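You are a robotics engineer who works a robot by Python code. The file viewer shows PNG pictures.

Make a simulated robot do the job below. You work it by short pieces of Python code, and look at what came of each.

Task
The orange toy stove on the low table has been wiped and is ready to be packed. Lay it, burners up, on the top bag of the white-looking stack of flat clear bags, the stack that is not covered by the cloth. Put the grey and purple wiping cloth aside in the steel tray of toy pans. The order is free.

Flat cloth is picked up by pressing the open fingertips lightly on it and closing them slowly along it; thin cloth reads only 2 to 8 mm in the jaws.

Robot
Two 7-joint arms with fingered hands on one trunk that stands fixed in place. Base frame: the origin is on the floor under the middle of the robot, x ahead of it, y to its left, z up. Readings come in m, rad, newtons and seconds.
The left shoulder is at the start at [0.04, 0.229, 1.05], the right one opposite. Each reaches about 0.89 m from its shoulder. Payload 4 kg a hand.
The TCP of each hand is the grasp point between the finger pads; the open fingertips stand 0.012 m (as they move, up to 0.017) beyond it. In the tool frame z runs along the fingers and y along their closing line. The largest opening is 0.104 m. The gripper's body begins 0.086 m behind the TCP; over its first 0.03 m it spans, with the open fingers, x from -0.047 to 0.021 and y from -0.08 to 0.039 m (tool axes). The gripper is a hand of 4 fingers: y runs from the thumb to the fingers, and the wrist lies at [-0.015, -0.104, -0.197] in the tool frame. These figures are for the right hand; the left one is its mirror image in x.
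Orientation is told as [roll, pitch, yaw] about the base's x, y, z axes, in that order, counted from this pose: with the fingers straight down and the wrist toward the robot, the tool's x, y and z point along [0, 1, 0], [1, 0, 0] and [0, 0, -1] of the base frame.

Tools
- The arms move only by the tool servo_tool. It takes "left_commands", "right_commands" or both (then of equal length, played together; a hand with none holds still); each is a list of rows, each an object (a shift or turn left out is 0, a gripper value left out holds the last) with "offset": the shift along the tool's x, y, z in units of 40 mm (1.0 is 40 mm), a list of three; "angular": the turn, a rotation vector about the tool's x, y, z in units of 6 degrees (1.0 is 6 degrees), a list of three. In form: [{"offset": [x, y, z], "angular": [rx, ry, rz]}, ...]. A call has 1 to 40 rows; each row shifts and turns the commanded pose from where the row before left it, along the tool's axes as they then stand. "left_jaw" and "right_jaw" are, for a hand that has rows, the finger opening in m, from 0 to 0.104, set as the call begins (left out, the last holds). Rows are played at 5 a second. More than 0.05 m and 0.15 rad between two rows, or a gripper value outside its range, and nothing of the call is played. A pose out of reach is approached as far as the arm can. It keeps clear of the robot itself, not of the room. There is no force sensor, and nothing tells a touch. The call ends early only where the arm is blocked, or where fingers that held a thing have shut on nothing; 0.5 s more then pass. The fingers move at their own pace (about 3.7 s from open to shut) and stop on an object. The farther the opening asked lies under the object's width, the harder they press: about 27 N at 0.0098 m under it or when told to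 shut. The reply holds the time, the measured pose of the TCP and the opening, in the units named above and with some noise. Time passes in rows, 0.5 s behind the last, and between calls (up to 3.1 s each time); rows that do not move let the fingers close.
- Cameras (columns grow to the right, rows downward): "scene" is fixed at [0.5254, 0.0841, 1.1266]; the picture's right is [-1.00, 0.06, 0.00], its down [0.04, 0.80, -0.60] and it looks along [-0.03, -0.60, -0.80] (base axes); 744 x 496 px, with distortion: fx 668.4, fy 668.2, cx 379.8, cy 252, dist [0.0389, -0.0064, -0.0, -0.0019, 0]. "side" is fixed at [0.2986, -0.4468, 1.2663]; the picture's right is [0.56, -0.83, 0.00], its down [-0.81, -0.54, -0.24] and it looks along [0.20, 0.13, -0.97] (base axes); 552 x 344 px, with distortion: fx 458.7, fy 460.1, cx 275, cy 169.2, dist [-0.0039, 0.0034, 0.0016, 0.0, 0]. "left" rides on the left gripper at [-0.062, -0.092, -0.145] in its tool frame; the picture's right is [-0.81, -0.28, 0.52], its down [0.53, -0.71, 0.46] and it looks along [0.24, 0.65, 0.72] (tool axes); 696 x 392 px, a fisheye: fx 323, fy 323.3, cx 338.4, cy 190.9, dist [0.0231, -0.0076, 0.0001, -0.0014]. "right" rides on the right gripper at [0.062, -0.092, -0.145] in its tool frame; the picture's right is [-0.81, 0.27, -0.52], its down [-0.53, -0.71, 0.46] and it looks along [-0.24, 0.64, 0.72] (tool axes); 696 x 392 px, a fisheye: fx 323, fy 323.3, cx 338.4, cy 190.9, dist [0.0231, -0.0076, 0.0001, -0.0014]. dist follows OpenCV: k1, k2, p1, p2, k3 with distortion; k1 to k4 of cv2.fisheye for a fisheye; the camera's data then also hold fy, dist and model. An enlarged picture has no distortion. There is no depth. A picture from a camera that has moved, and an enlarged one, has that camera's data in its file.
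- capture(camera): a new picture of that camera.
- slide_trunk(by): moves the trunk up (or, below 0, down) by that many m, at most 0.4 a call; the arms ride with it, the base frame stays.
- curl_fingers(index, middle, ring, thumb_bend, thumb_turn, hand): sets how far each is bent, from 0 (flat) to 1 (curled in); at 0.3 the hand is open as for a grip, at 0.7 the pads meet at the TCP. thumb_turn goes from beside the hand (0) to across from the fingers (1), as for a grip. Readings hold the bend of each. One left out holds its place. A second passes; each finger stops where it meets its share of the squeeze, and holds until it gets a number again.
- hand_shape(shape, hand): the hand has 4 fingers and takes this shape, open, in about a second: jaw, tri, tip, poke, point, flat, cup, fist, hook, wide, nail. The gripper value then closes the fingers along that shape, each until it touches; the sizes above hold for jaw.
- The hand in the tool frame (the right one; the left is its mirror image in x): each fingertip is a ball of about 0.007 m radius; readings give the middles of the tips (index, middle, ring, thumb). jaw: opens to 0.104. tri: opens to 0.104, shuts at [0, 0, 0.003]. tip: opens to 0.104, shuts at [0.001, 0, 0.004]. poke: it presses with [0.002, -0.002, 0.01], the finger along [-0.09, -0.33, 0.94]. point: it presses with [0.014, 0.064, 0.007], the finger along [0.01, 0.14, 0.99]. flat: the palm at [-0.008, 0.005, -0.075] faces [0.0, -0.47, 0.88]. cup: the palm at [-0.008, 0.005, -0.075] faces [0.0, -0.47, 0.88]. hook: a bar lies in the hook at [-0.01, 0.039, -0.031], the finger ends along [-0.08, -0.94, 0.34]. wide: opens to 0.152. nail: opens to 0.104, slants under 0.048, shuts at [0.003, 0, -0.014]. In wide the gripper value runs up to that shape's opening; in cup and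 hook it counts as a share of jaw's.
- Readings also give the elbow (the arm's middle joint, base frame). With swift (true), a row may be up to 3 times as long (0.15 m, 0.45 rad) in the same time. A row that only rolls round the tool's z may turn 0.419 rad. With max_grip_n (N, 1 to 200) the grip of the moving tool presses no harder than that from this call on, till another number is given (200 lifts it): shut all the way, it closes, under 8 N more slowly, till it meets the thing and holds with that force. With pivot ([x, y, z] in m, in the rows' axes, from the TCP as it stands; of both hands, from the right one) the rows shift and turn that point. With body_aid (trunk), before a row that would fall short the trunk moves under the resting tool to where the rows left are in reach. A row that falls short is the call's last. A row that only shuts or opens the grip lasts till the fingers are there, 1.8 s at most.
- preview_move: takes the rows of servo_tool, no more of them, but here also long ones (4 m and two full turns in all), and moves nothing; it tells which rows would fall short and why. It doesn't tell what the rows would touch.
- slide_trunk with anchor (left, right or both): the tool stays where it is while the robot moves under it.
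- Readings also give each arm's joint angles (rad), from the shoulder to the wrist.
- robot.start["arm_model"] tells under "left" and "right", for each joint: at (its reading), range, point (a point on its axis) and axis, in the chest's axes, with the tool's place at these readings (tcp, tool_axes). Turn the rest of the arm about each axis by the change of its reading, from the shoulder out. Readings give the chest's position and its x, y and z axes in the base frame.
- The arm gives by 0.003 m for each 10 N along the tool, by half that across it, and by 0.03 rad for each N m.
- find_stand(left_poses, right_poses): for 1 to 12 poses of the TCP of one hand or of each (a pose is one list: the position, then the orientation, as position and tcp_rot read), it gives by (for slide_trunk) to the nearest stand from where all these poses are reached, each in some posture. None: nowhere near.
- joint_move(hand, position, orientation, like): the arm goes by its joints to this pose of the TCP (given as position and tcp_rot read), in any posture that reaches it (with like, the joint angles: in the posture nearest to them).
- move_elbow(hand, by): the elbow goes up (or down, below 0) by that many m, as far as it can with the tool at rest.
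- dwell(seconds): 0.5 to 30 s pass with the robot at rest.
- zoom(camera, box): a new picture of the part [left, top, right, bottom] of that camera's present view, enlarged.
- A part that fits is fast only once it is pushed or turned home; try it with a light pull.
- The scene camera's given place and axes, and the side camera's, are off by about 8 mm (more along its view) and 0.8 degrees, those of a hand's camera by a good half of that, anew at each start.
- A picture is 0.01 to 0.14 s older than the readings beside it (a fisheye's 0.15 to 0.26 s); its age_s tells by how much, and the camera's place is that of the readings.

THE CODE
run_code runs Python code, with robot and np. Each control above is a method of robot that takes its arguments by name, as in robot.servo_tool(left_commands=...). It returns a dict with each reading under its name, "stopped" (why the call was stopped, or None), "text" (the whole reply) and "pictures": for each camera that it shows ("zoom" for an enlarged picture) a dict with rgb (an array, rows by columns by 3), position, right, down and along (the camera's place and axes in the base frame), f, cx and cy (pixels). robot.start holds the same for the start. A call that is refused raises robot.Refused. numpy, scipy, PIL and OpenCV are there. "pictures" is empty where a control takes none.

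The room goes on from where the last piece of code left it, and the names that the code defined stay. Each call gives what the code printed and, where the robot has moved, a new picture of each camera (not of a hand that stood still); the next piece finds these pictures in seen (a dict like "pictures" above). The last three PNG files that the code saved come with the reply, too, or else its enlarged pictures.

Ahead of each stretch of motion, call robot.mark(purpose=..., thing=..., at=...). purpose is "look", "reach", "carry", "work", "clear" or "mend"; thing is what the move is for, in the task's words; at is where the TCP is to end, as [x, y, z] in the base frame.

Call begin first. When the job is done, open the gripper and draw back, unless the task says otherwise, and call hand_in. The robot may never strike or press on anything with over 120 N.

Request:
begin()

```text
The code runs in /workdir/runs/start0.
t: 0.0
left_position: [0.381, -0.0304, 0.5732]
left_tcp_rot: [0.0, 0.002, 0.002]
left_width: 0.1037
left_shape: jaw
left_bend: [0.3, 0.3, 0.3, 0.3, 0.97]
left_fingertips: [[-0.0062, 0.0576, 0.0034], [0.0117, 0.0586, 0.0039], [0.0281, 0.0598, -0.0002], [-0.0006, -0.0594, 0.0024]]
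left_joint angles: [0.557, 0.291, -1.433, 1.904, -0.059, -1.602, 1.438]
left_elbow: [0.2211, 0.3016, 0.7626]
right_position: [0.304, -0.4226, 0.5698]
right_tcp_rot: [-0.002, 0.002, 0.004]
right_width: 0.1037
right_shape: jaw
right_bend: [0.3, 0.3, 0.3, 0.3, 0.97]
right_fingertips: [[0.0059, 0.057, 0.0025], [-0.0105, 0.0592, 0.0045], [-0.0278, 0.0592, 0.0005], [0.0003, -0.0585, 0.0016]]
right_joint angles: [-0.817, 0.827, 0.257, 2.107, 0.536, -0.675, 0.372]
right_elbow: [-0.1059, -0.4875, 0.8735]
trunk travel left (down, up): [-0.255, 0.252]
chest position: [0.0147, 0.0005, 1.0492]
chest axes: [[0.9999, 0.0002, -0.0131], [-0.0002, 1.0, 0.0], [0.0131, 0.0, 0.9999]]
at 0 s; pictures: scene, right, left, side
```

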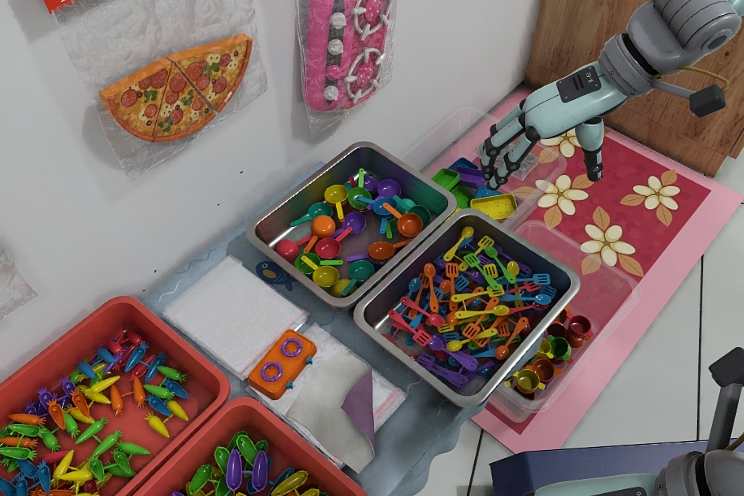

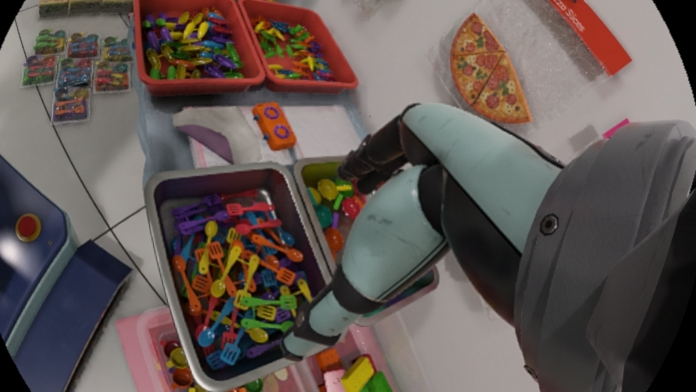

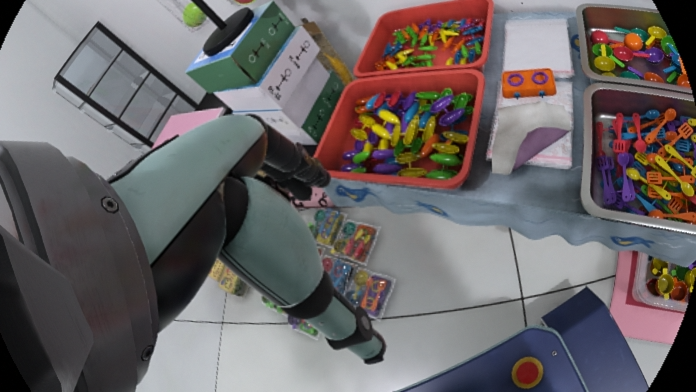

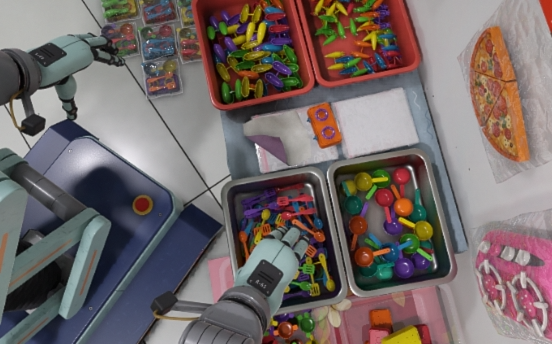

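```python
import json
from PIL import Image
s=robot.start
print(s.keys())
for k,p in s['pictures'].items():
    print(k,{a:b for a,b in p.items() if a!='rgb'})
print(s['arm_model'])
z1=robot.zoom(camera='scene',box=[150,230,430,490])['pictures']['zoom']
z2=robot.zoom(camera='side',box=[225,75,430,185])['pictures']['zoom']
z3=robot.zoom(camera='left',box=[470,10,610,190])['pictures']['zoom']
for z in (z1,z2,z3): print({a:b for a,b in z.items() if a!='rgb'}, z['rgb'].shape)
```

```text
dict_keys(['stopped', 'text', 't', 'left_position', 'left_tcp_rot', 'left_width', 'left_shape', 'left_bend', 'left_fingertips', 'left_joint angles', 'left_elbow', 'right_position', 'right_tcp_rot', 'right_width', 'right_shape', 'right_bend', 'right_fingertips', 'right_joint angles', 'right_elbow', 'trunk travel left (down, up)', 'chest position', 'chest axes', 'pictures', 'arm_model'])
scene {'position': array([0.5254, 0.0841, 1.1266]), 'right': array([-0.9984,  0.0559,  0.    ]), 'down': array([ 0.0449,  0.8015, -0.5963]), 'along': array([-0.0333, -0.5954, -0.8028]), 'f': 668.4, 'cx': 379.8, 'cy': 252.0, 'fy': 668.2, 'dist': array([ 0.0389, -0.0064, -0.    , -0.0019,  0.    ]), 'model': 'radial', 'age_s': 0.035}
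right {'position': array([ 0.2128, -0.3614,  0.7148]), 'right': array([ 0.2773, -0.8098,  0.5171]), 'down': array([-0.7142, -0.5337, -0.4529]), 'along': array([ 0.6427, -0.2437, -0.7263]), 'f': 323.0, 'cx': 338.4, 'cy': 190.9, 'fy': 323.3, 'dist': array([ 0.0231, -0.0076,  0.0001, -0.0014]), 'model': 'fisheye', 'age_s': 0.179}
left {'position': array([ 0.291 , -0.0916,  0.7163]), 'right': array([-0.2741, -0.8117, -0.5158]), 'down': array([-0.7143,  0.5309, -0.4559]), 'along': array([ 0.6439,  0.2435, -0.7254]), 'f': 323.0, 'cx': 338.4, 'cy': 190.9, 'fy': 323.3, 'dist': array([ 0.0231, -0.0076,  0.0001, -0.0014]), 'model': 'fisheye', 'age_s': 0.165}
side {'position': array([ 0.2986, -0.4468,  1.2663]), 'right': array([ 0.5601, -0.8284,  0.    ]), 'down': array([-0.805 , -0.5443, -0.2359]), 'along': array([ 0.1954,  0.1321, -0.9718]), 'f': 458.7, 'cx': 275.0, 'cy': 169.2, 'fy': 460.1, 'dist': array([-0.0039,  0.0034,  0.0016,  0.    ,  0.    ]), 'model': 'radial', 'age_s': 0.099}
{'left': {'at': [0.55711, 0.29095, -1.43239, 1.90415, -0.05986, -1.60256, 1.43728], 'range': [[-1.15192, 2.96706], [-0.40143, 2.56563], [-2.56563, 2.56563], [0.03491, 2.51327], [-2.86234, 2.86234], [-2.00713, 2.00713], [-3.00197, 3.00197]], 'point': [[0.0262, 0.1579, 0.0007], [0.0262, 0.2289, 0.0007], [0.0797, 0.2586, -0.0826], [0.2126, 0.2989, -0.2821], [0.2388, 0.1977, -0.296], [0.2571, -0.0148, -0.2728], [0.2913, -0.0148, -0.3158]], 'axis': [[0.0, -1.0, 0.0], [0.8418, 0.0, 0.5398], [-0.5171, -0.2868, 0.8064], [-0.8124, -0.1322, -0.568], [-0.0855, 0.9904, -0.1084], [-0.7763, -0.1344, -0.6158], [-0.6215, 0.0, 0.7834]], 'slides': [False, False, False, False, False, False, False], 'tcp': [0.3664, -0.0298, -0.4673], 'tool_axes': [[-0.001, 1.0, -0.0008], [0.9997, 0.001, 0.0248], [0.0248, -0.0008, -0.9997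]]}, 'right': {'at': [-0.81734, 0.82781, 0.25569, 2.10574, 0.53564, -0.67632, 0.3721], 'range': [[-1.15192, 2.96706], [-0.40143, 2.56563], [-2.56563, 2.56563], [0.03491, 2.51327], [-2.86234, 2.86234], [-2.00713, 2.00713], [-3.00197, 3.00197]], 'point': [[0.0262, -0.1579, 0.0007], [0.0262, -0.2289, 0.0007], [-0.0241, -0.305, -0.0478], [-0.1172, -0.4878, -0.1782], [-0.0224, -0.4867, -0.2244], [0.1795, -0.4377, -0.2779], [0.2137, -0.4378, -0.321]], 'axis': [[0.0, -1.0, 0.0], [-0.6936, 0.0, 0.7203], [-0.4873, -0.7365, -0.4692], [0.3378, -0.6545, 0.6764], [0.9412, 0.2282, -0.2492], [0.2861, -0.9307, 0.228], [0.6215, -0.0009, -0.7835]], 'slides': [False, False, False, False, False, False, False], 'tcp': [0.2888, -0.423, -0.4725], 'tool_axes': [[-0.0013, 1.0, -0.0022], [0.9997, 0.0014, 0.0248], [0.0248, -0.0021, -0.9997]]}}
{'position': array([0.5254, 0.0841, 1.1266]), 'right': array([-0.9984,  0.0559,  0.    ]), 'down': array([ 0.0449,  0.8015, -0.5963]), 'along': array([-0.0333, -0.5954, -0.8028]), 'f': 1291.4, 'cx': 544.0, 'cy': 42.4, 'age_s': 0.035} (500, 744, 3)
{'position': array([ 0.2986, -0.4468,  1.2663]), 'right': array([ 0.5601, -0.8284,  0.    ]), 'down': array([-0.805 , -0.5443, -0.2359]), 'along': array([ 0.1954,  0.1321, -0.9718]), 'f': 1233.7, 'cx': 134.6, 'cy': 278.6, 'age_s': 0.099} (347, 552, 3)
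{'position': array([ 0.291 , -0.0916,  0.7163]), 'right': array([-0.2741, -0.8117, -0.5158]), 'down': array([-0.7143,  0.5309, -0.4559]), 'along': array([ 0.6439,  0.2435, -0.7254]), 'f': 813.9, 'cx': -349.9, 'cy': 697.2, 'age_s': 0.165} (696, 696, 3)
at 0 s; pictures: 002_zoom.png, 003_zoom.png, 004_zoom.png
```

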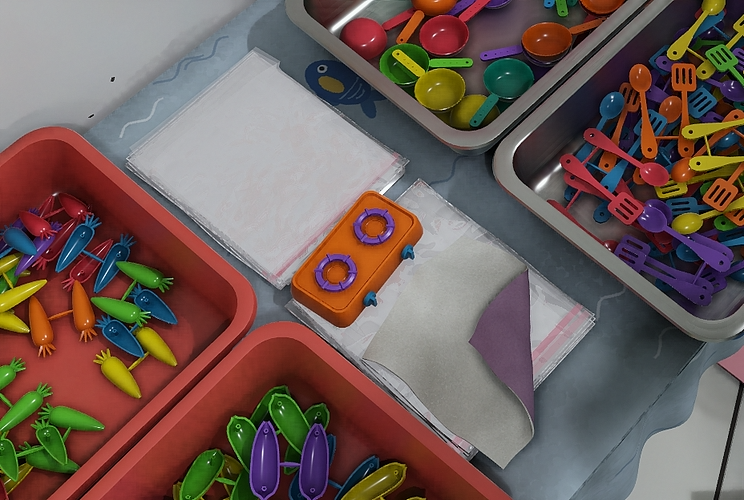

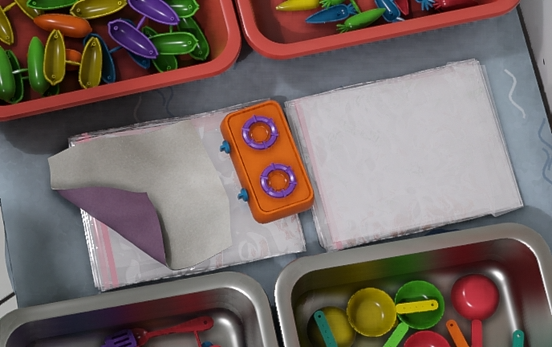

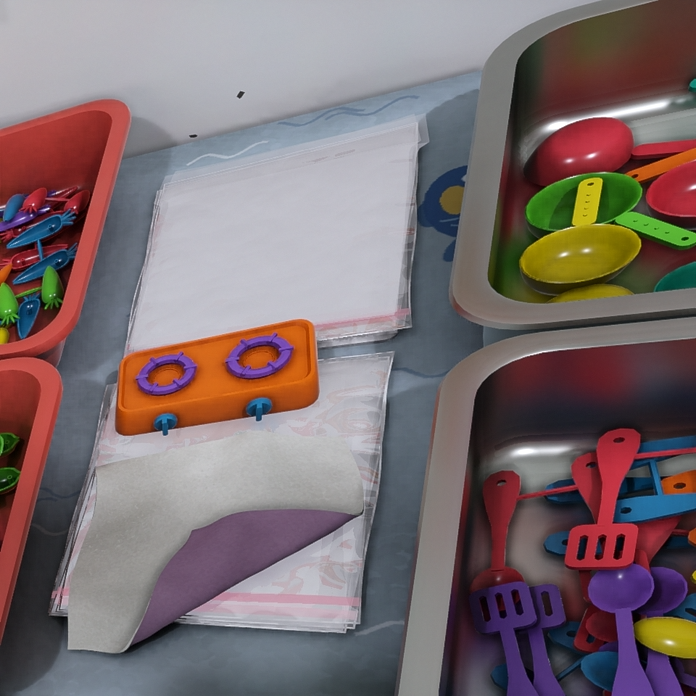

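```python
import cv2
from scipy.spatial.transform import Rotation as Rot
def ray(p,u,v):
    if 'model' in p and p.get('dist') is not None:
        K=np.array([[p['f'],0,p['cx']],[0,p.get('fy',p['f']),p['cy']],[0,0,1.]])
        pt=np.array([[[u,v]]],float)
        if p['model']=='fisheye': x,y=cv2.fisheye.undistortPoints(pt,K,np.array(p['dist'],float))[0,0]
        else: x,y=cv2.undistortPoints(pt,K,np.array(p['dist'],float))[0,0]
    else:
        x=(u-p['cx'])/p['f']; y=(v-p['cy'])/p['f']
    d=p['right']*x+p['down']*y+p['along']
    return np.array(p['position']),d/np.linalg.norm(d)
def proj(p,P):
    P=np.atleast_2d(P)-p['position']
    c=np.stack([P@p['right'],P@p['down'],P@p['along']],1)
    if 'model' in p:
        K=np.array([[p['f'],0,p['cx']],[0,p.get('fy',p['f']),p['cy']],[0,0,1.]])
        if p['model']=='fisheye': return cv2.fisheye.projectPoints(c[None],np.zeros(3),np.zeros(3),K,np.array(p['dist'],float))[0][0]
        return cv2.projectPoints(c,np.zeros(3),np.zeros(3),K,np.array(p['dist'],float))[0][:,0]
    return np.stack([c[:,0]/c[:,2]*p['f']+p['cx'],c[:,1]/c[:,2]*p['f']+p['cy']],1)
def tri(*obs):
    A=np.zeros((3,3));b=np.zeros(3);rs=[]
    for p,u,v in obs:
        o,d=ray(p,u,v);M=np.eye(3)-np.outer(d,d);A+=M;b+=M@o;rs.append((o,M))
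    X=np.linalg.solve(A,b)
    return X.round(4),[round(float(np.linalg.norm(M@(X-o))),4) for o,M in rs]
def onz(p,u,v,z):
    o,d=ray(p,u,v);return (o+d*(z-o[2])/d[2]).round(4)
za=robot.zoom(camera='scene',box=[225,315,415,480])['pictures']['zoom']
zb=robot.zoom(camera='side',box=[235,95,355,175])['pictures']['zoom']
zc=robot.zoom(camera='right',box=[165,85,370,185])['pictures']['zoom']
```

```text
at 0 s; pictures: 005_zoom.png, 006_zoom.png, 007_zoom.png
```

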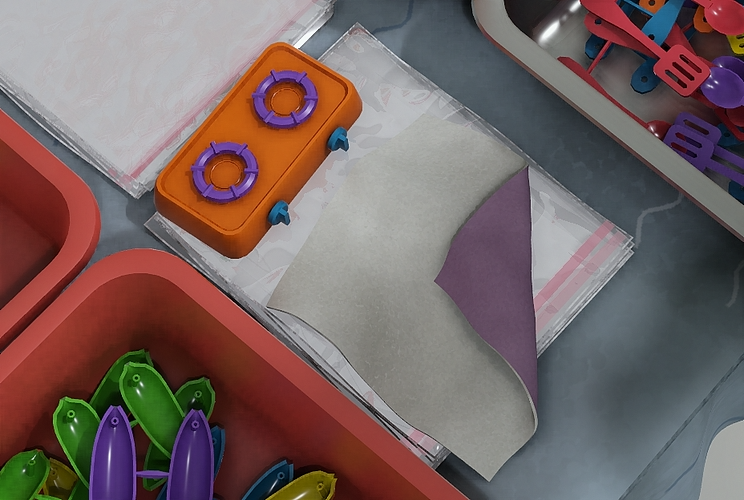

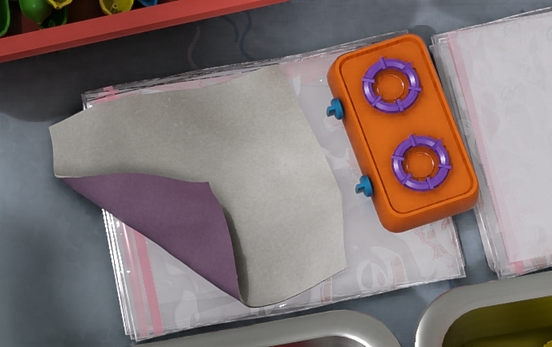

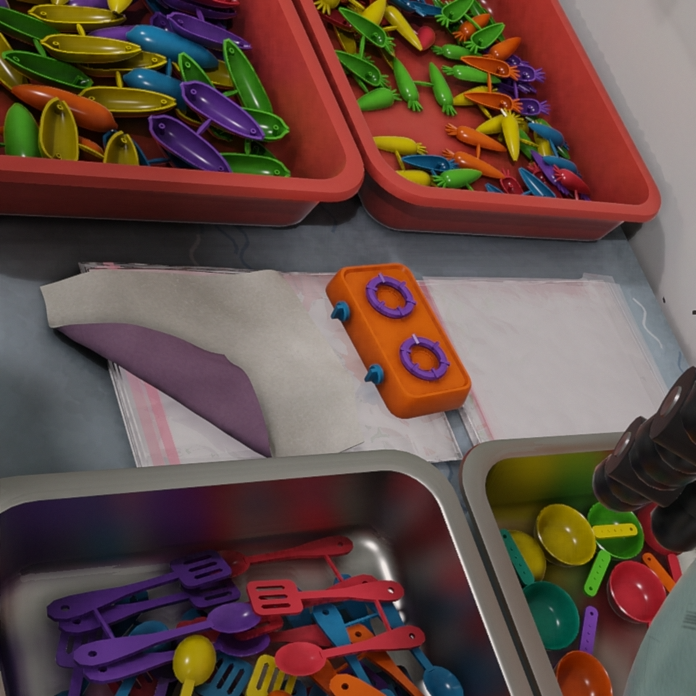

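```python
F={
'burnA':[(za,225,170),(zb,391,85),(zc,390,297),(z3,166,373)],
'burnB':[(za,286,98),(zb,420,162),(zc,424,358),(z3,259,356)],
'knobA':[(za,280,213),(zb,334,108),(zc,339,312),(z3,166,423)],
'knobB':[(za,340,140),(zb,363,187),(zc,374,375),(z3,259,409)],
'flap':[(za,435,281),(zb,209,182),(zc,224,354),(z3,192,531)],
'foldR':[(za,528,166),(zb,243,304),(zc,270,456),(z3,363,514)],
'clothC1':[(za,489,481),(zb,49,126),(zc,41,287),(z3,69,648)],
'clothC2':[(za,267,306),(zb,283,65),(zc,275,270),(z3,97,465)],
's1a':[(za,359,23),(zb,465,277),(z3,393,352)],
's1b':[(za,634,240),(zb,134,340),(z3,358,628)],
's2far_r':[(z1,255,47),(z2,523,207),(z3,425,116)],
's2far_l':[(z1,127,160),(z2,478,60),(z3,165,176),(zc,612,277)],
's2near_r':[(z1,408,163),(z2,328,249),(z3,411,326)],
}
for k,o in F.items(): print(k,tri(*o))
from scipy.optimize import least_squares
camof={id(za):0,id(z1):0,id(zb):1,id(z2):1,id(zc):2,id(z3):3}
def corr(p,c):
    q=dict(p);R=Rot.from_rotvec(c[3:]).as_matrix()
    q['position']=p['position']+c[:3]
    for k in('right','down','along'):q[k]=R@p[k]
    return q
names=list(F);X0=np.array([tri(*F[k])[0] for k in names])
def res(x):
    C=x[:24].reshape(4,6);X=x[24:].reshape(-1,3);r=[]
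    for k,P in zip(names,X):
        for p,u,v in F[k]:
            q=corr(p,C[camof[id(p)]]);r+=list((proj(q,P)[0]-[u,v])/2.0)
    for i in range(4):
        s_=1 if i<2 else .6
        r+=list(C[i,:3]/(0.006*s_))+list(C[i,3:]/(0.009*s_))
    return np.array(r)
sol=least_squares(res,np.r_[np.zeros(24),X0.ravel()],loss='soft_l1')
CC=sol.x[:24].reshape(4,6);print(CC.round(4))
for k,P in zip(names,sol.x[24:].reshape(-1,3)):print(k,P.round(4))
print(np.abs(sol.fun).max(),np.sqrt((sol.fun**2).mean()))
```

```text
burnA (array([ 0.6512, -0.3287,  0.3008]), [0.007, 0.0041, 0.0035, 0.0063])
burnB (array([ 0.6251, -0.3638,  0.3003]), [0.007, 0.0036, 0.0028, 0.0063])
knobA (array([ 0.6269, -0.3105,  0.2919]), [0.0071, 0.0042, 0.0039, 0.006])
knobB (array([ 0.6009, -0.3459,  0.2908]), [0.007, 0.0035, 0.0029, 0.0065])
flap (array([ 0.5593, -0.2776,  0.2857]), [0.0069, 0.0046, 0.0034, 0.0066])
foldR (array([ 0.5148, -0.3287,  0.2914]), [0.0057, 0.0039, 0.0044, 0.0044])
clothC1 (array([ 0.5383, -0.1911,  0.2801]), [0.0063, 0.0051, 0.004, 0.0059])
clothC2 (array([ 0.633 , -0.2711,  0.2851]), [0.0066, 0.0075, 0.0065, 0.0057])
s1a (array([ 0.5943, -0.4151,  0.2791]), [0.0066, 0.0022, 0.0074])
s1b (array([ 0.4705, -0.294 ,  0.2816]), [0.0067, 0.0026, 0.0074])
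s2far_r (array([ 0.7285, -0.5455,  0.28  ]), [0.0065, 0.0014, 0.0073])
s2far_l (array([ 0.8179, -0.4444,  0.2843]), [0.0051, 0.0049, 0.0056, 0.0022])
s2near_r (array([ 0.6043, -0.4303,  0.279 ]), [0.0061, 0.0034, 0.0059])
[[-0.0006  0.0054  0.0019  0.0052 -0.0035 -0.0033]
 [-0.0007  0.0017 -0.0019  0.0019  0.0026  0.0067]
 [ 0.0017 -0.0007 -0.0007  0.001   0.0002  0.0001]
 [-0.0012 -0.0014  0.0007 -0.0027  0.001  -0.003 ]]
burnA [ 0.6495 -0.3262  0.3009]
burnB [ 0.6231 -0.361   0.3007]
knobA [ 0.6254 -0.3081  0.2918]
knobB [ 0.5992 -0.3433  0.2908]
flap [ 0.5582 -0.2752  0.2847]
foldR [ 0.5135 -0.3263  0.2911]
clothC1 [ 0.5379 -0.1886  0.2775]
clothC2 [ 0.6314 -0.2684  0.2851]
s1a [ 0.5917 -0.4108  0.2799]
s1b [ 0.4686 -0.2907  0.2802]
s2far_r [ 0.7249 -0.5399  0.2821]
s2far_l [ 0.8143 -0.4414  0.2867]
s2near_r [ 0.6011 -0.4265  0.28  ]
3.0417384318398035 0.623103277743739
at 0 s; pictures: none, as the robot has not moved
```

```python
def Z(cam,box,ci=None):
    p=robot.zoom(camera=cam,box=box)['pictures']['zoom']
    return corr(p,CC[ci]) if ci is not None else p
ya=Z('scene',[235,318,330,410],0)
yb=Z('left',[492,58,568,108],3)
yc=Z('right',[240,92,310,160],2)
```

```text
at 0 s; pictures: 008_zoom.png, 009_zoom.png, 010_zoom.png
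```

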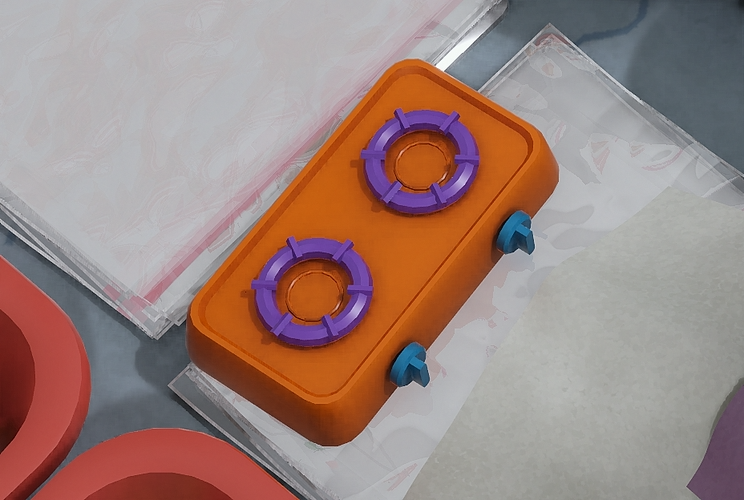

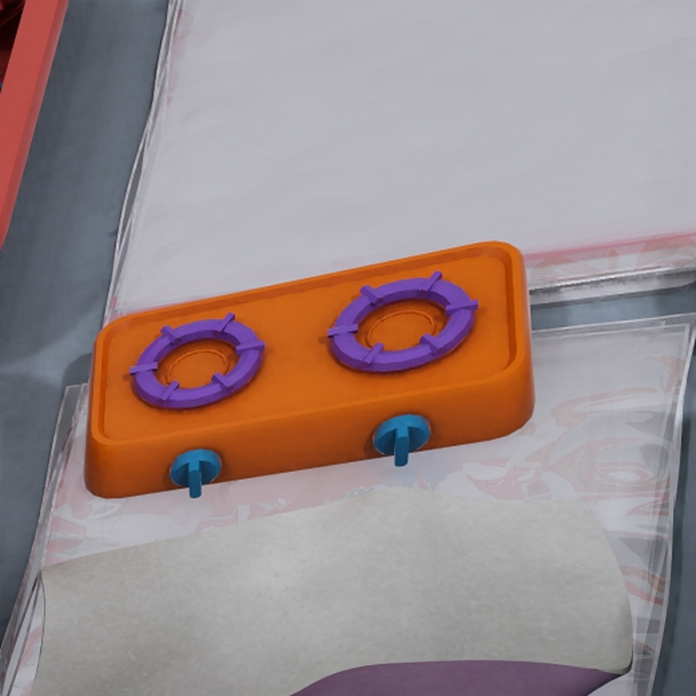

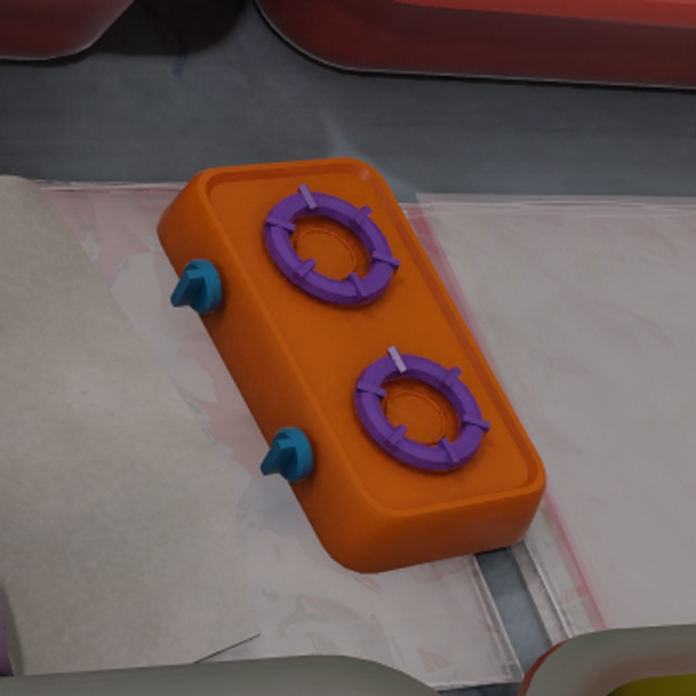

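```python
A=tri((ya,314,289),(yb,197,359),(yc,332,245));B=tri((ya,421,159),(yb,404,320),(yc,423,409))
print(A,B)
c=(A[0]+B[0])/2;u=(A[0]-B[0]);u[2]=0;u/=np.linalg.norm(u);v=np.array([u[1],-u[0],0])
print(c,u,v,np.degrees(np.arctan2(u[1],u[0])))
def uv(P):return np.array([(P-c)@u,(P-c)@v,P[2]]).round(4)
for n,o in {'topfrontA':[(ya,330,411),(yb,97,441),(yc,199,174)],'topbackA':[(ya,190,313),(yb,104,324),(yc,364,162)],'topbackB':[(ya,410,61),(yb,514,246),(yc,541,485)],'topfrontB':[(ya,539,140),(yb,520,371),(yc,376,514)],'botfrontA':[(ya,333,445),(yb,90,492),(yc,158,228)],'botfrontB':[(ya,558,176),(yb,529,421),(yc,350,570)],'knobAtip':[(ya,425,378),(yb,196,488),(yc,177,295)],'knobBtip':[(ya,530,244),(yb,402,455),(yc,267,463)]}.items():
    P,e=tri(*o);print(n,P,e,uv(P))
xa=Z('scene',[235,130,470,320],0)
xb=Z('side',[315,135,470,305],1)
xc=Z('scene',[0,280,380,496],0)
```

```text
(array([ 0.6495, -0.3262,  0.3012]), [0.0003, 0.0003, 0.0005]) (array([ 0.6236, -0.3617,  0.3006]), [0.0004, 0.0003, 0.0007])
[ 0.63655 -0.34395  0.3009 ] [0.5893888  0.80784952 0.        ] [ 0.80784952 -0.5893888   0.        ] 53.88635229234513
topfrontA [ 0.6451 -0.2948  0.3   ] [0.0013, 0.0003, 0.0011] [ 0.0447 -0.0221  0.3   ]
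topbackA [ 0.68   -0.3213  0.3   ] [0.0006, 0.0006, 0.0002] [0.0439 0.0218 0.3   ]
topbackB [ 0.6271 -0.392   0.298 ] [0.0003, 0.0006, 0.0007] [-0.0444  0.0207  0.298 ]
topfrontB [ 0.5931 -0.3661  0.2982] [0.0004, 0.0005, 0.0003] [-0.0435 -0.022   0.2982]
botfrontA [ 0.6463 -0.2929  0.2804] [0.0005, 0.0013, 0.0011] [ 0.047  -0.0222  0.2804]
botfrontB [ 0.5903 -0.367   0.281 ] [0.002, 0.0011, 0.001] [-0.0459 -0.0238  0.281 ]
knobAtip [ 0.6227 -0.3061  0.2888] [0.0001, 0.0002, 0.0002] [ 0.0224 -0.0335  0.2888]
knobBtip [ 0.5966 -0.3413  0.2888] [0.0003, 0.0004, 0.0001] [-0.0214 -0.0338  0.2888]
at 0 s; pictures: 011_zoom.png, 012_zoom.png, 013_zoom.png
```

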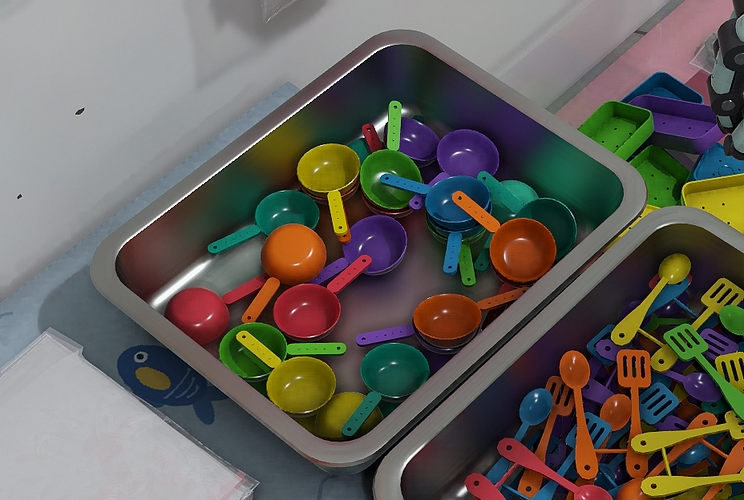

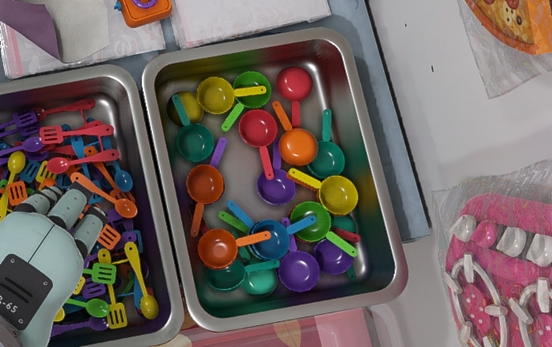

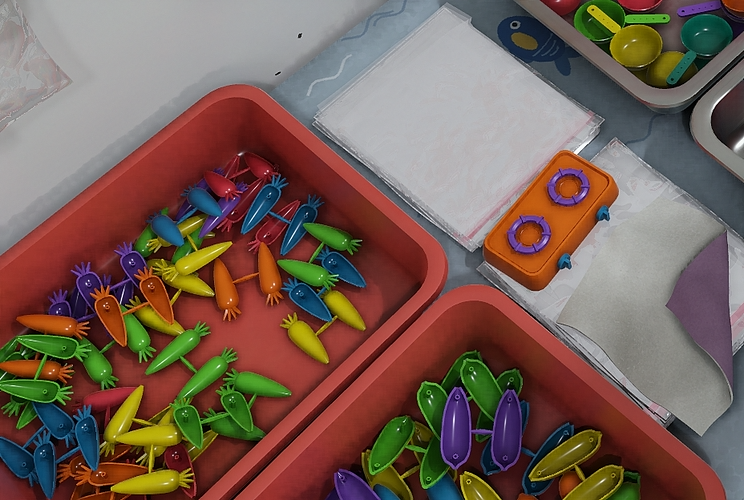

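```python
z1c=corr(z1,CC[0]);z2c=corr(z2,CC[1]);z3c=corr(z3,CC[3]);zcc=corr(zc,CC[2]);zac=corr(za,CC[0]);zbc=corr(zb,CC[1])
S={k:corr(robot.start['pictures'][k],CC[i]) for i,k in enumerate(['scene','side','right','left'])}
for n,o in {
'pan tray corner far-left':[(xa,93,268),(xb,343,35),(z3c,503,30)],
'pan tray corner near-left':[(xa,341,465),(xb,147,60),(z3c,460,315),(zcc,470,447)],
'pan tray far-right':[(xa,398,31),(xb,403,294)],
'pan tray near-right':[(xa,645,193),(xb,194,324)],
'red upside pan':[(xa,197,311),(xb,294,81)],
'orange upside':[(xa,293,250),(xb,298,146)],
'blue pan':[(xa,458,200),(xb,268,239)],
'orange pan':[(xa,523,248),(xb,217,249)],
'orange pan2':[(xa,446,317),(xb,205,184)],
'yellow':[(xa,329,168),(xb,338,195)],
'green':[(xa,390,175),(xb,310,221)],
'red':[(xa,307,308),(xb,258,128)],
'purple':[(xa,375,243),(xb,275,187)],
'yellow2':[(xa,300,384),(xb,215,94)],
'red tray1 corner':[(z1c,254,296),(z2c,243,52),(z3c,52,345),(zcc,372,195)],
'red tray1 far':[(z1c,55,126),(z3c,124,103),(zcc,657,214)],
'red tray2 corner':[(z1c,283,322),(z2c,237,68),(z3c,55,367),(zcc,354,194)],
'utensil corner':[(z1c,494,163),(z2c,262,280),(z3c,460,360),(zcc,430,462)],
's2 near l':[(z1c,279,288),(z2c,286,101),(zcc,424,278)],
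}.items():
    P,e=tri(*o);print(n,P,e,uv(P))
print('wall marks',tri((z1c,113,78),(z3c,241,94)),tri((z1c,92,115),(z3c,193,135)))
print('pizza',tri((S['scene'],99,93),(S['side'],495,26)), tri((S['scene'],250,36),(S['side'],527,160)))
print('fish eye',tri((z1c,322,69),(z3c,466,178)))
for n,P in zip(names,sol.x[24:].reshape(-1,3)):print(n,uv(P))
```

```text
pan tray corner far-left [ 0.6958 -0.5531  0.3256] [0.0039, 0.004, 0.0051] [-0.134   0.1711  0.3256]
pan tray corner near-left [ 0.5546 -0.4038  0.3322] [0.0023, 0.0006, 0.0024, 0.0028] [-0.0967 -0.0309  0.3322]
pan tray far-right [ 0.5051 -0.74    0.3164] [0.0028, 0.0028] [-0.3974  0.1272  0.3164]
pan tray near-right [ 0.3642 -0.5846  0.3266] [0.0028, 0.0028] [-0.3549 -0.0782  0.3266]
red upside pan [ 0.6368 -0.5438  0.2874] [0.0, 0.0] [-0.1613  0.118   0.2874]
orange upside [ 0.5783 -0.5828  0.2918] [0.0008, 0.0008] [-0.2273  0.0937  0.2918]
blue pan [ 0.4762 -0.6044  0.3056] [0.0011, 0.0011] [-0.3049  0.024   0.3056]
orange pan [ 0.4394 -0.5678  0.3015] [0.0011, 0.0011] [-0.297  -0.0273  0.3015]
orange pan2 [ 0.4888 -0.5233  0.2963] [0.0007, 0.0007] [-0.232  -0.0137  0.2963]
yellow [ 0.5553 -0.6413  0.2992] [0.0003, 0.0003] [-0.2881  0.1096  0.2992]
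green [ 0.5167 -0.631   0.3011] [0.0012, 0.0012] [-0.3025  0.0724  0.3011]
red [ 0.5707 -0.5383  0.292 ] [0.0005, 0.0005] [-0.1958  0.0614  0.292 ]
purple [ 0.5282 -0.5851  0.2917] [0.001, 0.001] [-0.2587  0.0546  0.2917]
yellow2 [ 0.5752 -0.4816  0.2955] [0.0005, 0.0005] [-0.1474  0.0316  0.2955]
red tray1 corner [ 0.6916 -0.287   0.3302] [0.0114, 0.0069, 0.0012, 0.0076] [0.0785 0.0109 0.3302]
red tray1 far [ 0.8565 -0.4442  0.326 ] [0.0005, 0.0001, 0.0004] [0.0486 0.2368 0.326 ]
red tray2 corner [ 0.6792 -0.2804  0.324 ] [0.0007, 0.0033, 0.0021, 0.002] [ 0.0765 -0.003   0.324 ]
utensil corner [ 0.5385 -0.3938  0.3235] [0.0038, 0.0036, 0.004, 0.0021] [-0.0981 -0.0498  0.3235]
s2 near l [ 0.6931 -0.3291  0.2846] [0.0042, 0.0027, 0.0067] [0.0453 0.0369 0.2846]
wall marks (array([ 0.8325, -0.5094,  0.292 ]), [0.0006, 0.0006]) (array([ 0.8513, -0.4885,  0.2725]), [0.0005, 0.0005])
pizza (array([ 0.7991, -0.508 ,  0.6342]), [0.0009, 0.0009]) (array([ 0.6516, -0.6549,  0.5986]), [0.003, 0.003])
fish eye (array([ 0.6711, -0.5187,  0.276 ]), [0.0012, 0.0012])
burnA [ 0.022  -0.      0.3009]
burnB [-0.0217 -0.0008  0.3007]
knobA [ 0.0224 -0.0301  0.2918]
knobB [-0.0215 -0.0306  0.2908]
flap [ 0.0093 -0.1039  0.2847]
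foldR [-0.0583 -0.1098  0.2911]
clothC1 [ 0.0673 -0.1712  0.2775]
clothC2 [ 0.058  -0.0487  0.2851]
s1a [-0.0804  0.0031  0.2799]
s1b [-0.0559 -0.1671  0.2802]
s2far_r [-0.1063  0.1868  0.2821]
s2far_l [0.0261 0.201  0.2867]
s2near_r [-0.0875  0.02    0.28  ]
at 0 s; pictures: none, as the robot has not moved
```

```python
R0=np.array([[0,1,0],[1,0,0],[0,0,-1.]]).T
def Rof(rpy):return Rot.from_euler('xyz',rpy).as_matrix()@R0
def rpyof(R):return Rot.from_matrix(R@R0.T).as_euler('xyz')
yaw=np.arctan2(v[1],v[0]);print(yaw)
poses=[[c[0],c[1],0.30,0,0,yaw],[0.708,-0.434,0.30,0,0,-0.73],[0.708,-0.434,0.36,0,0,-0.73],[0.575,-0.28,0.295,0,0,yaw],[0.53,-0.57,0.36,0,0,-0.75],[0.53,-0.57,0.46,0,0,-0.75]]
print(robot.find_stand(right_poses=poses))
for p in poses: print(p,robot.find_stand(right_poses=[p]))
print('estop',tri((S['side'],142,205),(S['left'],528,372),(S['right'],28,227)))
print('base corner',tri((S['side'],190,204),(S['left'],586,289),(S['right'],92,240),(S['scene'],523,451)))
def ortho(p,z,x0=0.42,x1=0.86,y0=-0.60,y1=-0.16,n=880):
    xs=np.linspace(x1,x0,n);ys=np.linspace(y1,y0,n)
    Y,X=np.meshgrid(ys,xs);P=np.stack([X.ravel(),Y.ravel(),np.full(X.size,z)],1)
    q=proj(p,P).reshape(n,n,2).astype(np.float32)
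    im=cv2.remap(np.ascontiguousarray(p['rgb']),q[...,0],q[...,1],cv2.INTER_LINEAR)
    def px(x,y):return int((y1-y)/(y1-y0)*(n-1)),int((x1-x)/(x1-x0)*(n-1))
    for x in np.arange(np.ceil(x0*20)/20,x1,.05):
        cv2.line(im,px(x,y0),px(x,y1),(255,255,0),1);cv2.putText(im,'%.2f'%x,px(x,y1),0,.5,(255,255,0))
    for y in np.arange(np.ceil(y0*20)/20,y1,.05):
        cv2.line(im,px(x0,y),px(x1,y),(255,255,0),1);cv2.putText(im,'%.2f'%y,px(x0+.003,y),0,.5,(255,255,0))
    return im,px
im,px=ortho(z1c,0.282);Image.fromarray(im).save('o1.png')
im,px=ortho(z2c,0.282);Image.fromarray(im).save('o2.png')
```

```text
-0.6303020574038802
{'stopped': None, 'text': 'by: None', 'by': None, 'pictures': {}}
[np.float64(0.63655), np.float64(-0.34395), 0.3, 0, 0, np.float64(-0.6303020574038802)] {'stopped': None, 'text': 'by: -0.2', 'by': -0.2, 'pictures': {}}
[0.708, -0.434, 0.3, 0, 0, -0.73] {'stopped': None, 'text': 'by: None', 'by': None, 'pictures': {}}
[0.708, -0.434, 0.36, 0, 0, -0.73] {'stopped': None, 'text': 'by: None', 'by': None, 'pictures': {}}
[0.575, -0.28, 0.295, 0, 0, np.float64(-0.6303020574038802)] {'stopped': None, 'text': 'by: -0.2', 'by': -0.2, 'pictures': {}}
[0.53, -0.57, 0.36, 0, 0, -0.75] {'stopped': None, 'text': 'by: -0.2', 'by': -0.2, 'pictures': {}}
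[0.53, -0.57, 0.46, 0, 0, -0.75] {'stopped': None, 'text': 'by: -0.2', 'by': -0.2, 'pictures': {}}
estop (array([ 0.2619, -0.0882,  0.1969]), [0.0013, 0.0018, 0.0008])
base corner (array([ 0.3164, -0.2065,  0.2577]), [0.0146, 0.0037, 0.017, 0.0063])
at 0 s; pictures: scene, side, o1.png, o2.png
```

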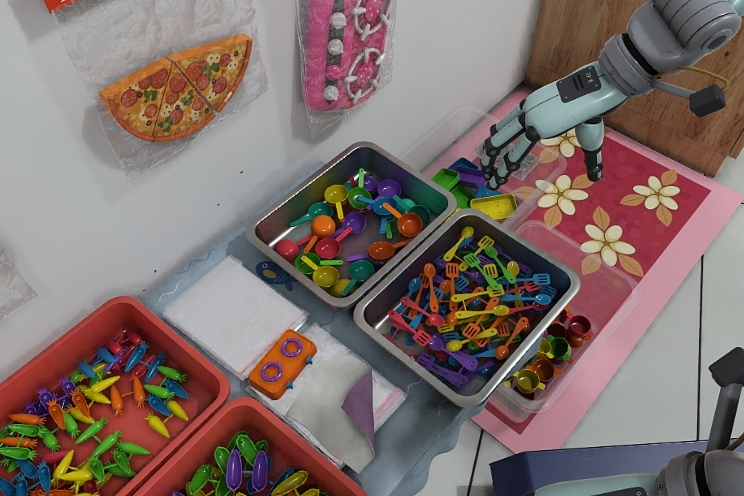

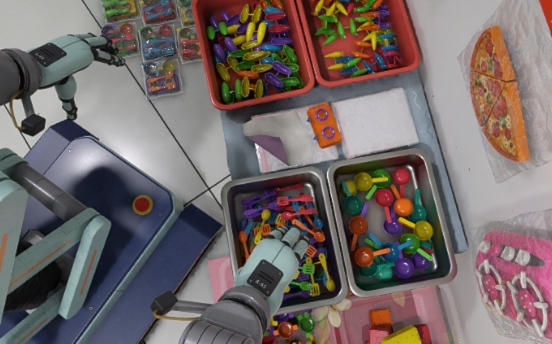

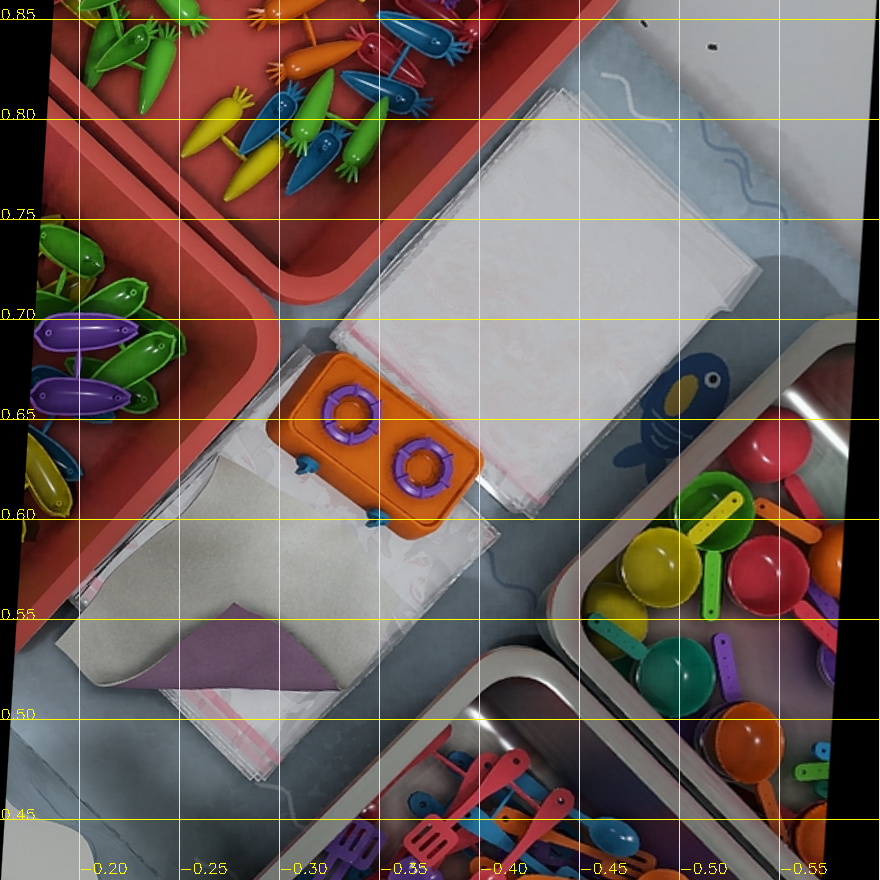

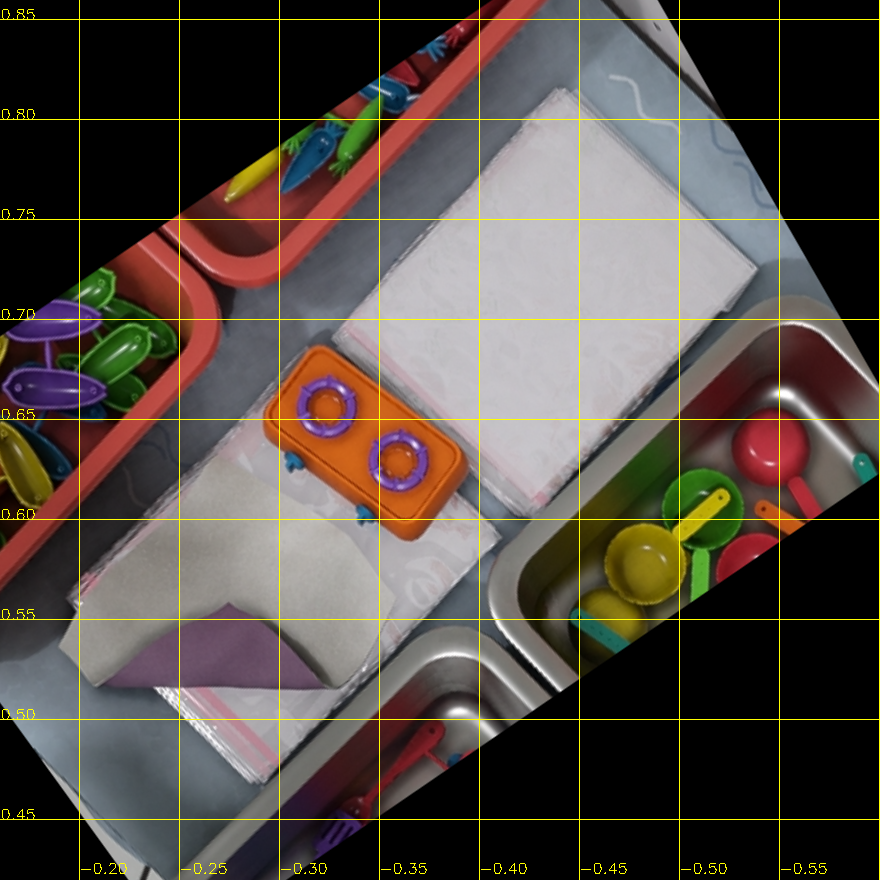

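```python
AM=robot.start['arm_model']['right']
def fk(q,chest_p,chest_R,full=False):
    R=np.eye(3);t=np.zeros(3);pts=[]
    for i in range(7):
        a=np.array(AM['axis'][i]);p=np.array(AM['point'][i])
        pts.append(chest_R@(R@p+t)+chest_p)
        Ri=Rot.from_rotvec(a/np.linalg.norm(a)*(q[i]-AM['at'][i])).as_matrix();ti=p-Ri@p
        t=R@ti+t;R=R@Ri
    P=chest_R@(R@np.array(AM['tcp'])+t)+chest_p;RR=chest_R@R@np.array(AM['tool_axes']).T
    return (P,RR,np.array(pts)) if full else (P,RR)
cp=np.array(s['chest position']);cR=np.array(s['chest axes']).T
print(fk(s['right_joint angles'],cp,cR))
rng=np.array(AM['range'])
def ik(P,R,dz,q0):
    def r(q):
        p,rr=fk(q,cp+[0,0,dz],cR)
        return np.r_[(p-P)*100,Rot.from_matrix(rr@R.T).as_rotvec()*40,(q-q0)*0.02]
    so=least_squares(r,np.clip(q0,rng[:,0]+1e-3,rng[:,1]-1e-3),bounds=(rng[:,0],rng[:,1]))
    return so.x,np.linalg.norm(so.fun[:3])/100
q0=np.array(s['right_joint angles'])
for dz in(-0.2,-0.25):
  for pitch in(0,-0.15,-0.3):
    for P,yw in(([.6366,-.344,.3],yaw),([.708,-.434,.3],-.73),([.695,-.422,.3],-.73),([.575,-.28,.295],yaw),([.53,-.57,.36],-.75)):
        q,e=ik(np.array(P),Rof([0,pitch,yw]),dz,q0);print(dz,pitch,P,q.round(2),round(e,4))
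for pitch in(0,-.1,-0.15,-.2,-0.3):
    for P in([.708,-.434,.3],[.695,-.422,.3],[.685,-.412,.3]):
        print(pitch,P,robot.find_stand(right_poses=[P+[0,pitch,-.73]])['by'])
```

```text
(array([ 0.29816695, -0.42216329,  0.57380957]), array([[-0.00145406,  0.99988104,  0.0149771 ],
       [ 1.00000153,  0.00151747, -0.00109448],
       [-0.00118609,  0.01497835, -0.99988281]]))
-0.2 0 [0.6366, -0.344, 0.3] [ 0.52  0.18 -0.13  0.93 -0.23 -0.94  0.8 ] 0.0
-0.2 0 [0.708, -0.434, 0.3] [ 0.93  0.24 -0.33  0.18 -0.11 -0.6   0.92] 0.0283
-0.2 0 [0.695, -0.422, 0.3] [ 0.93  0.23 -0.3   0.18 -0.15 -0.6   0.93] 0.0161
-0.2 0 [0.575, -0.28, 0.295] [ 0.29  0.1  -0.14  1.27 -0.34 -1.09  0.86] 0.0
-0.2 0 [0.53, -0.57, 0.36] [ 0.24  0.6   0.05  1.25  0.2  -1.03  0.63] 0.0
-0.2 -0.15 [0.6366, -0.344, 0.3] [ 0.44  0.15 -0.11  1.01 -0.43 -0.84  0.91] 0.0
-0.2 -0.15 [0.708, -0.434, 0.3] [ 0.9   0.22 -0.3   0.18 -0.43 -0.51  1.18] 0.018
-0.2 -0.15 [0.695, -0.422, 0.3] [ 0.89  0.2  -0.32  0.18 -0.44 -0.52  1.22] 0.0059
-0.2 -0.15 [0.575, -0.28, 0.295] [ 0.22  0.06 -0.13  1.3  -0.53 -0.97  0.95] 0.0
-0.2 -0.15 [0.53, -0.57, 0.36] [ 0.16  0.54  0.11  1.33  0.03 -0.91  0.7 ] 0.0
-0.2 -0.3 [0.6366, -0.344, 0.3] [ 0.38  0.12 -0.11  1.03 -0.66 -0.75  1.09] 0.0
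-0.2 -0.3 [0.708, -0.434, 0.3] [ 0.85  0.19 -0.23  0.18 -0.88 -0.47  1.54] 0.0126
-0.2 -0.3 [0.695, -0.422, 0.3] [ 0.85  0.19 -0.5   0.19 -0.67 -0.51  1.61] 0.0008
-0.2 -0.3 [0.575, -0.28, 0.295] [ 0.17  0.04 -0.15  1.3  -0.75 -0.87  1.12] 0.0
-0.2 -0.3 [0.53, -0.57, 0.36] [ 0.1   0.44  0.19  1.37 -0.17 -0.78  0.75] 0.0
-0.25 0 [0.6366, -0.344, 0.3] [ 0.49  0.21 -0.13  1.13 -0.18 -1.11  0.75] 0.0
-0.25 0 [0.708, -0.434, 0.3] [ 1.    0.25 -0.37  0.18 -0.03 -0.67  0.85] 0.0062
-0.25 0 [0.695, -0.422, 0.3] [ 0.85  0.25 -0.18  0.47 -0.16 -0.82  0.81] 0.0
-0.25 0 [0.575, -0.28, 0.295] [ 0.29  0.13 -0.16  1.44 -0.29 -1.24  0.81] 0.0
-0.25 0 [0.53, -0.57, 0.36] [ 0.24  0.67  0.05  1.38  0.26 -1.16  0.65] 0.0
-0.25 -0.15 [0.6366, -0.344, 0.3] [ 0.41  0.17 -0.11  1.2  -0.35 -1.    0.83] 0.0
-0.25 -0.15 [0.708, -0.434, 0.3] [ 0.83  0.25 -0.2   0.47 -0.34 -0.7   0.98] 0.0
-0.25 -0.15 [0.695, -0.422, 0.3] [ 0.71  0.24 -0.15  0.68 -0.34 -0.8   0.94] 0.0
-0.25 -0.15 [0.575, -0.28, 0.295] [ 0.22  0.08 -0.14  1.48 -0.47 -1.12  0.87] 0.0
-0.25 -0.15 [0.53, -0.57, 0.36] [ 0.15  0.61  0.1   1.47  0.1  -1.05  0.71] 0.0
-0.25 -0.3 [0.6366, -0.344, 0.3] [ 0.34  0.13 -0.09  1.24 -0.56 -0.88  0.94] 0.0
-0.25 -0.3 [0.708, -0.434, 0.3] [ 0.72  0.24 -0.19  0.61 -0.57 -0.68  1.17] 0.0
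-0.25 -0.3 [0.695, -0.422, 0.3] [ 0.63  0.22 -0.15  0.76 -0.56 -0.75  1.11] 0.0
-0.25 -0.3 [0.575, -0.28, 0.295] [ 0.16  0.05 -0.14  1.48 -0.67 -0.99  0.97] 0.0
-0.25 -0.3 [0.53, -0.57, 0.36] [ 0.08  0.52  0.17  1.52 -0.09 -0.92  0.75] 0.0
0 [0.708, -0.434, 0.3] None
0 [0.695, -0.422, 0.3] None
0 [0.685, -0.412, 0.3] None
-0.1 [0.708, -0.434, 0.3] None
-0.1 [0.695, -0.422, 0.3] None
-0.1 [0.685, -0.412, 0.3] None
-0.15 [0.708, -0.434, 0.3] None
-0.15 [0.695, -0.422, 0.3] None
-0.15 [0.685, -0.412, 0.3] None
-0.2 [0.708, -0.434, 0.3] None
-0.2 [0.695, -0.422, 0.3] None
-0.2 [0.685, -0.412, 0.3] None
-0.3 [0.708, -0.434, 0.3] None
-0.3 [0.695, -0.422, 0.3] None
-0.3 [0.685, -0.412, 0.3] None
at 0 s; pictures: scene, side
```

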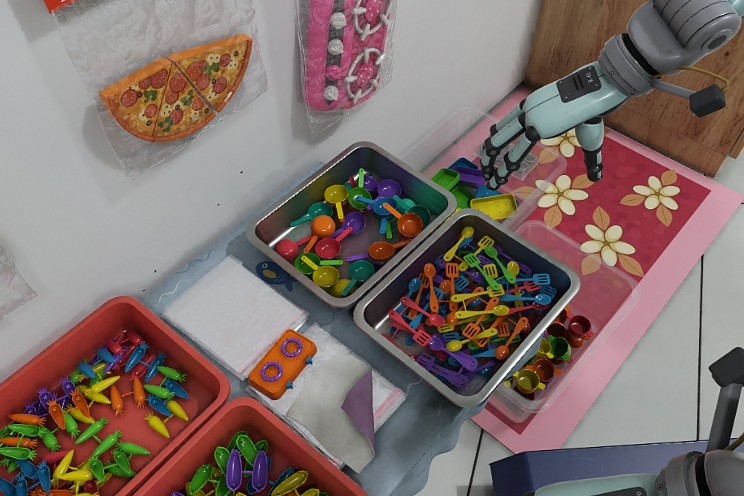

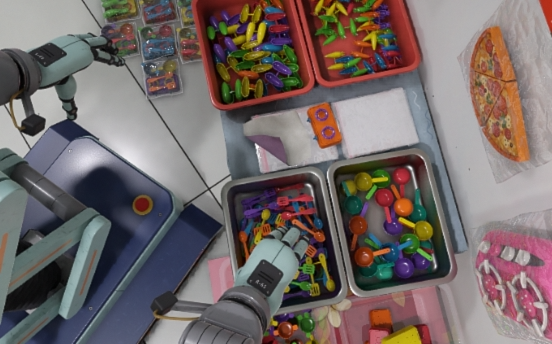

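```python
w1=Z('side',[0,20,260,344],1)
w2=Z('left',[330,150,696,392],3)
print('red tray near corners',onz(S['side'],212,103,0.325),onz(S['side'],193,10,0.325),onz(S['left'],313,165,0.325),onz(S['left'],462,187,0.325))
print('table edge',onz(S['side'],222,125,0.275),onz(S['side'],228,165,0.275))
from scipy.spatial.transform import Slerp
def rows_from(P0,Rs0,poses):
    rows=[];P=np.array(P0,float);R=Rs0
    for Pn,Rn in poses:
        rows.append({'offset':(R.T@(np.array(Pn)-P)/0.04).tolist(),'angular':(Rot.from_matrix(R.T@Rn).as_rotvec()/np.radians(6)).tolist()})
        P=np.array(Pn,float);R=Rn
    return rows
def ease(n):
    t=np.arange(1,n+1)/n;return 0.35*t+0.65*(t*t*(3-2*t))
def bez(ctrl,Ra,Rb,n,rot_end=1.0,rot_start=0.0):
    from math import comb
    ctrl=np.array(ctrl,float);m=len(ctrl)-1
    tt=np.linspace(0,1,400);C=sum(comb(m,i)*((1-tt)**(m-i)*tt**i)[:,None]*ctrl[i] for i in range(m+1))
    L=np.r_[0,np.cumsum(np.linalg.norm(np.diff(C,axis=0),axis=1))];L/=max(L[-1],1e-9)
    sl=Slerp([0,1],Rot.from_matrix([Ra,Rb]))
    return [(np.array([np.interp(e,L,C[:,k]) for k in range(3)]),sl(float(np.clip((e-rot_start)/(rot_end-rot_start),0,1))).as_matrix()) for e in ease(n)]
Pc=np.array(s['right_position']);Rc=Rof(s['right_tcp_rot'])
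Rg=Rof([0,-0.04,yaw])
Pg=c+0.003*u;Pg[2]=0.300
P1=Pg+[0,0,0.305]
path=bez([Pc,P1],Rc,Rg,11)
rows=rows_from(Pc,Rc,path)
print(P1,robot.preview_move(right_commands=rows)['text'])
```

```text
red tray near corners [ 0.5281 -0.1169  0.325 ] [0.6872 0.0545 0.325 ] [0.7263 0.0645 0.325 ] [ 0.519  -0.1323  0.325 ]
table edge [ 0.5103 -0.1497  0.275 ] [ 0.4422 -0.2158  0.275 ]
[ 0.63831817 -0.34152645  0.605     ] every row is in reach
right fingertips at the last pose, as now bent (base frame): [[0.688, -0.373, 0.606], [0.678, -0.387, 0.605], [0.668, -0.401, 0.609], [0.59, -0.308, 0.602]]
at 0 s; pictures: scene, side, 038_zoom.png, 039_zoom.png
```

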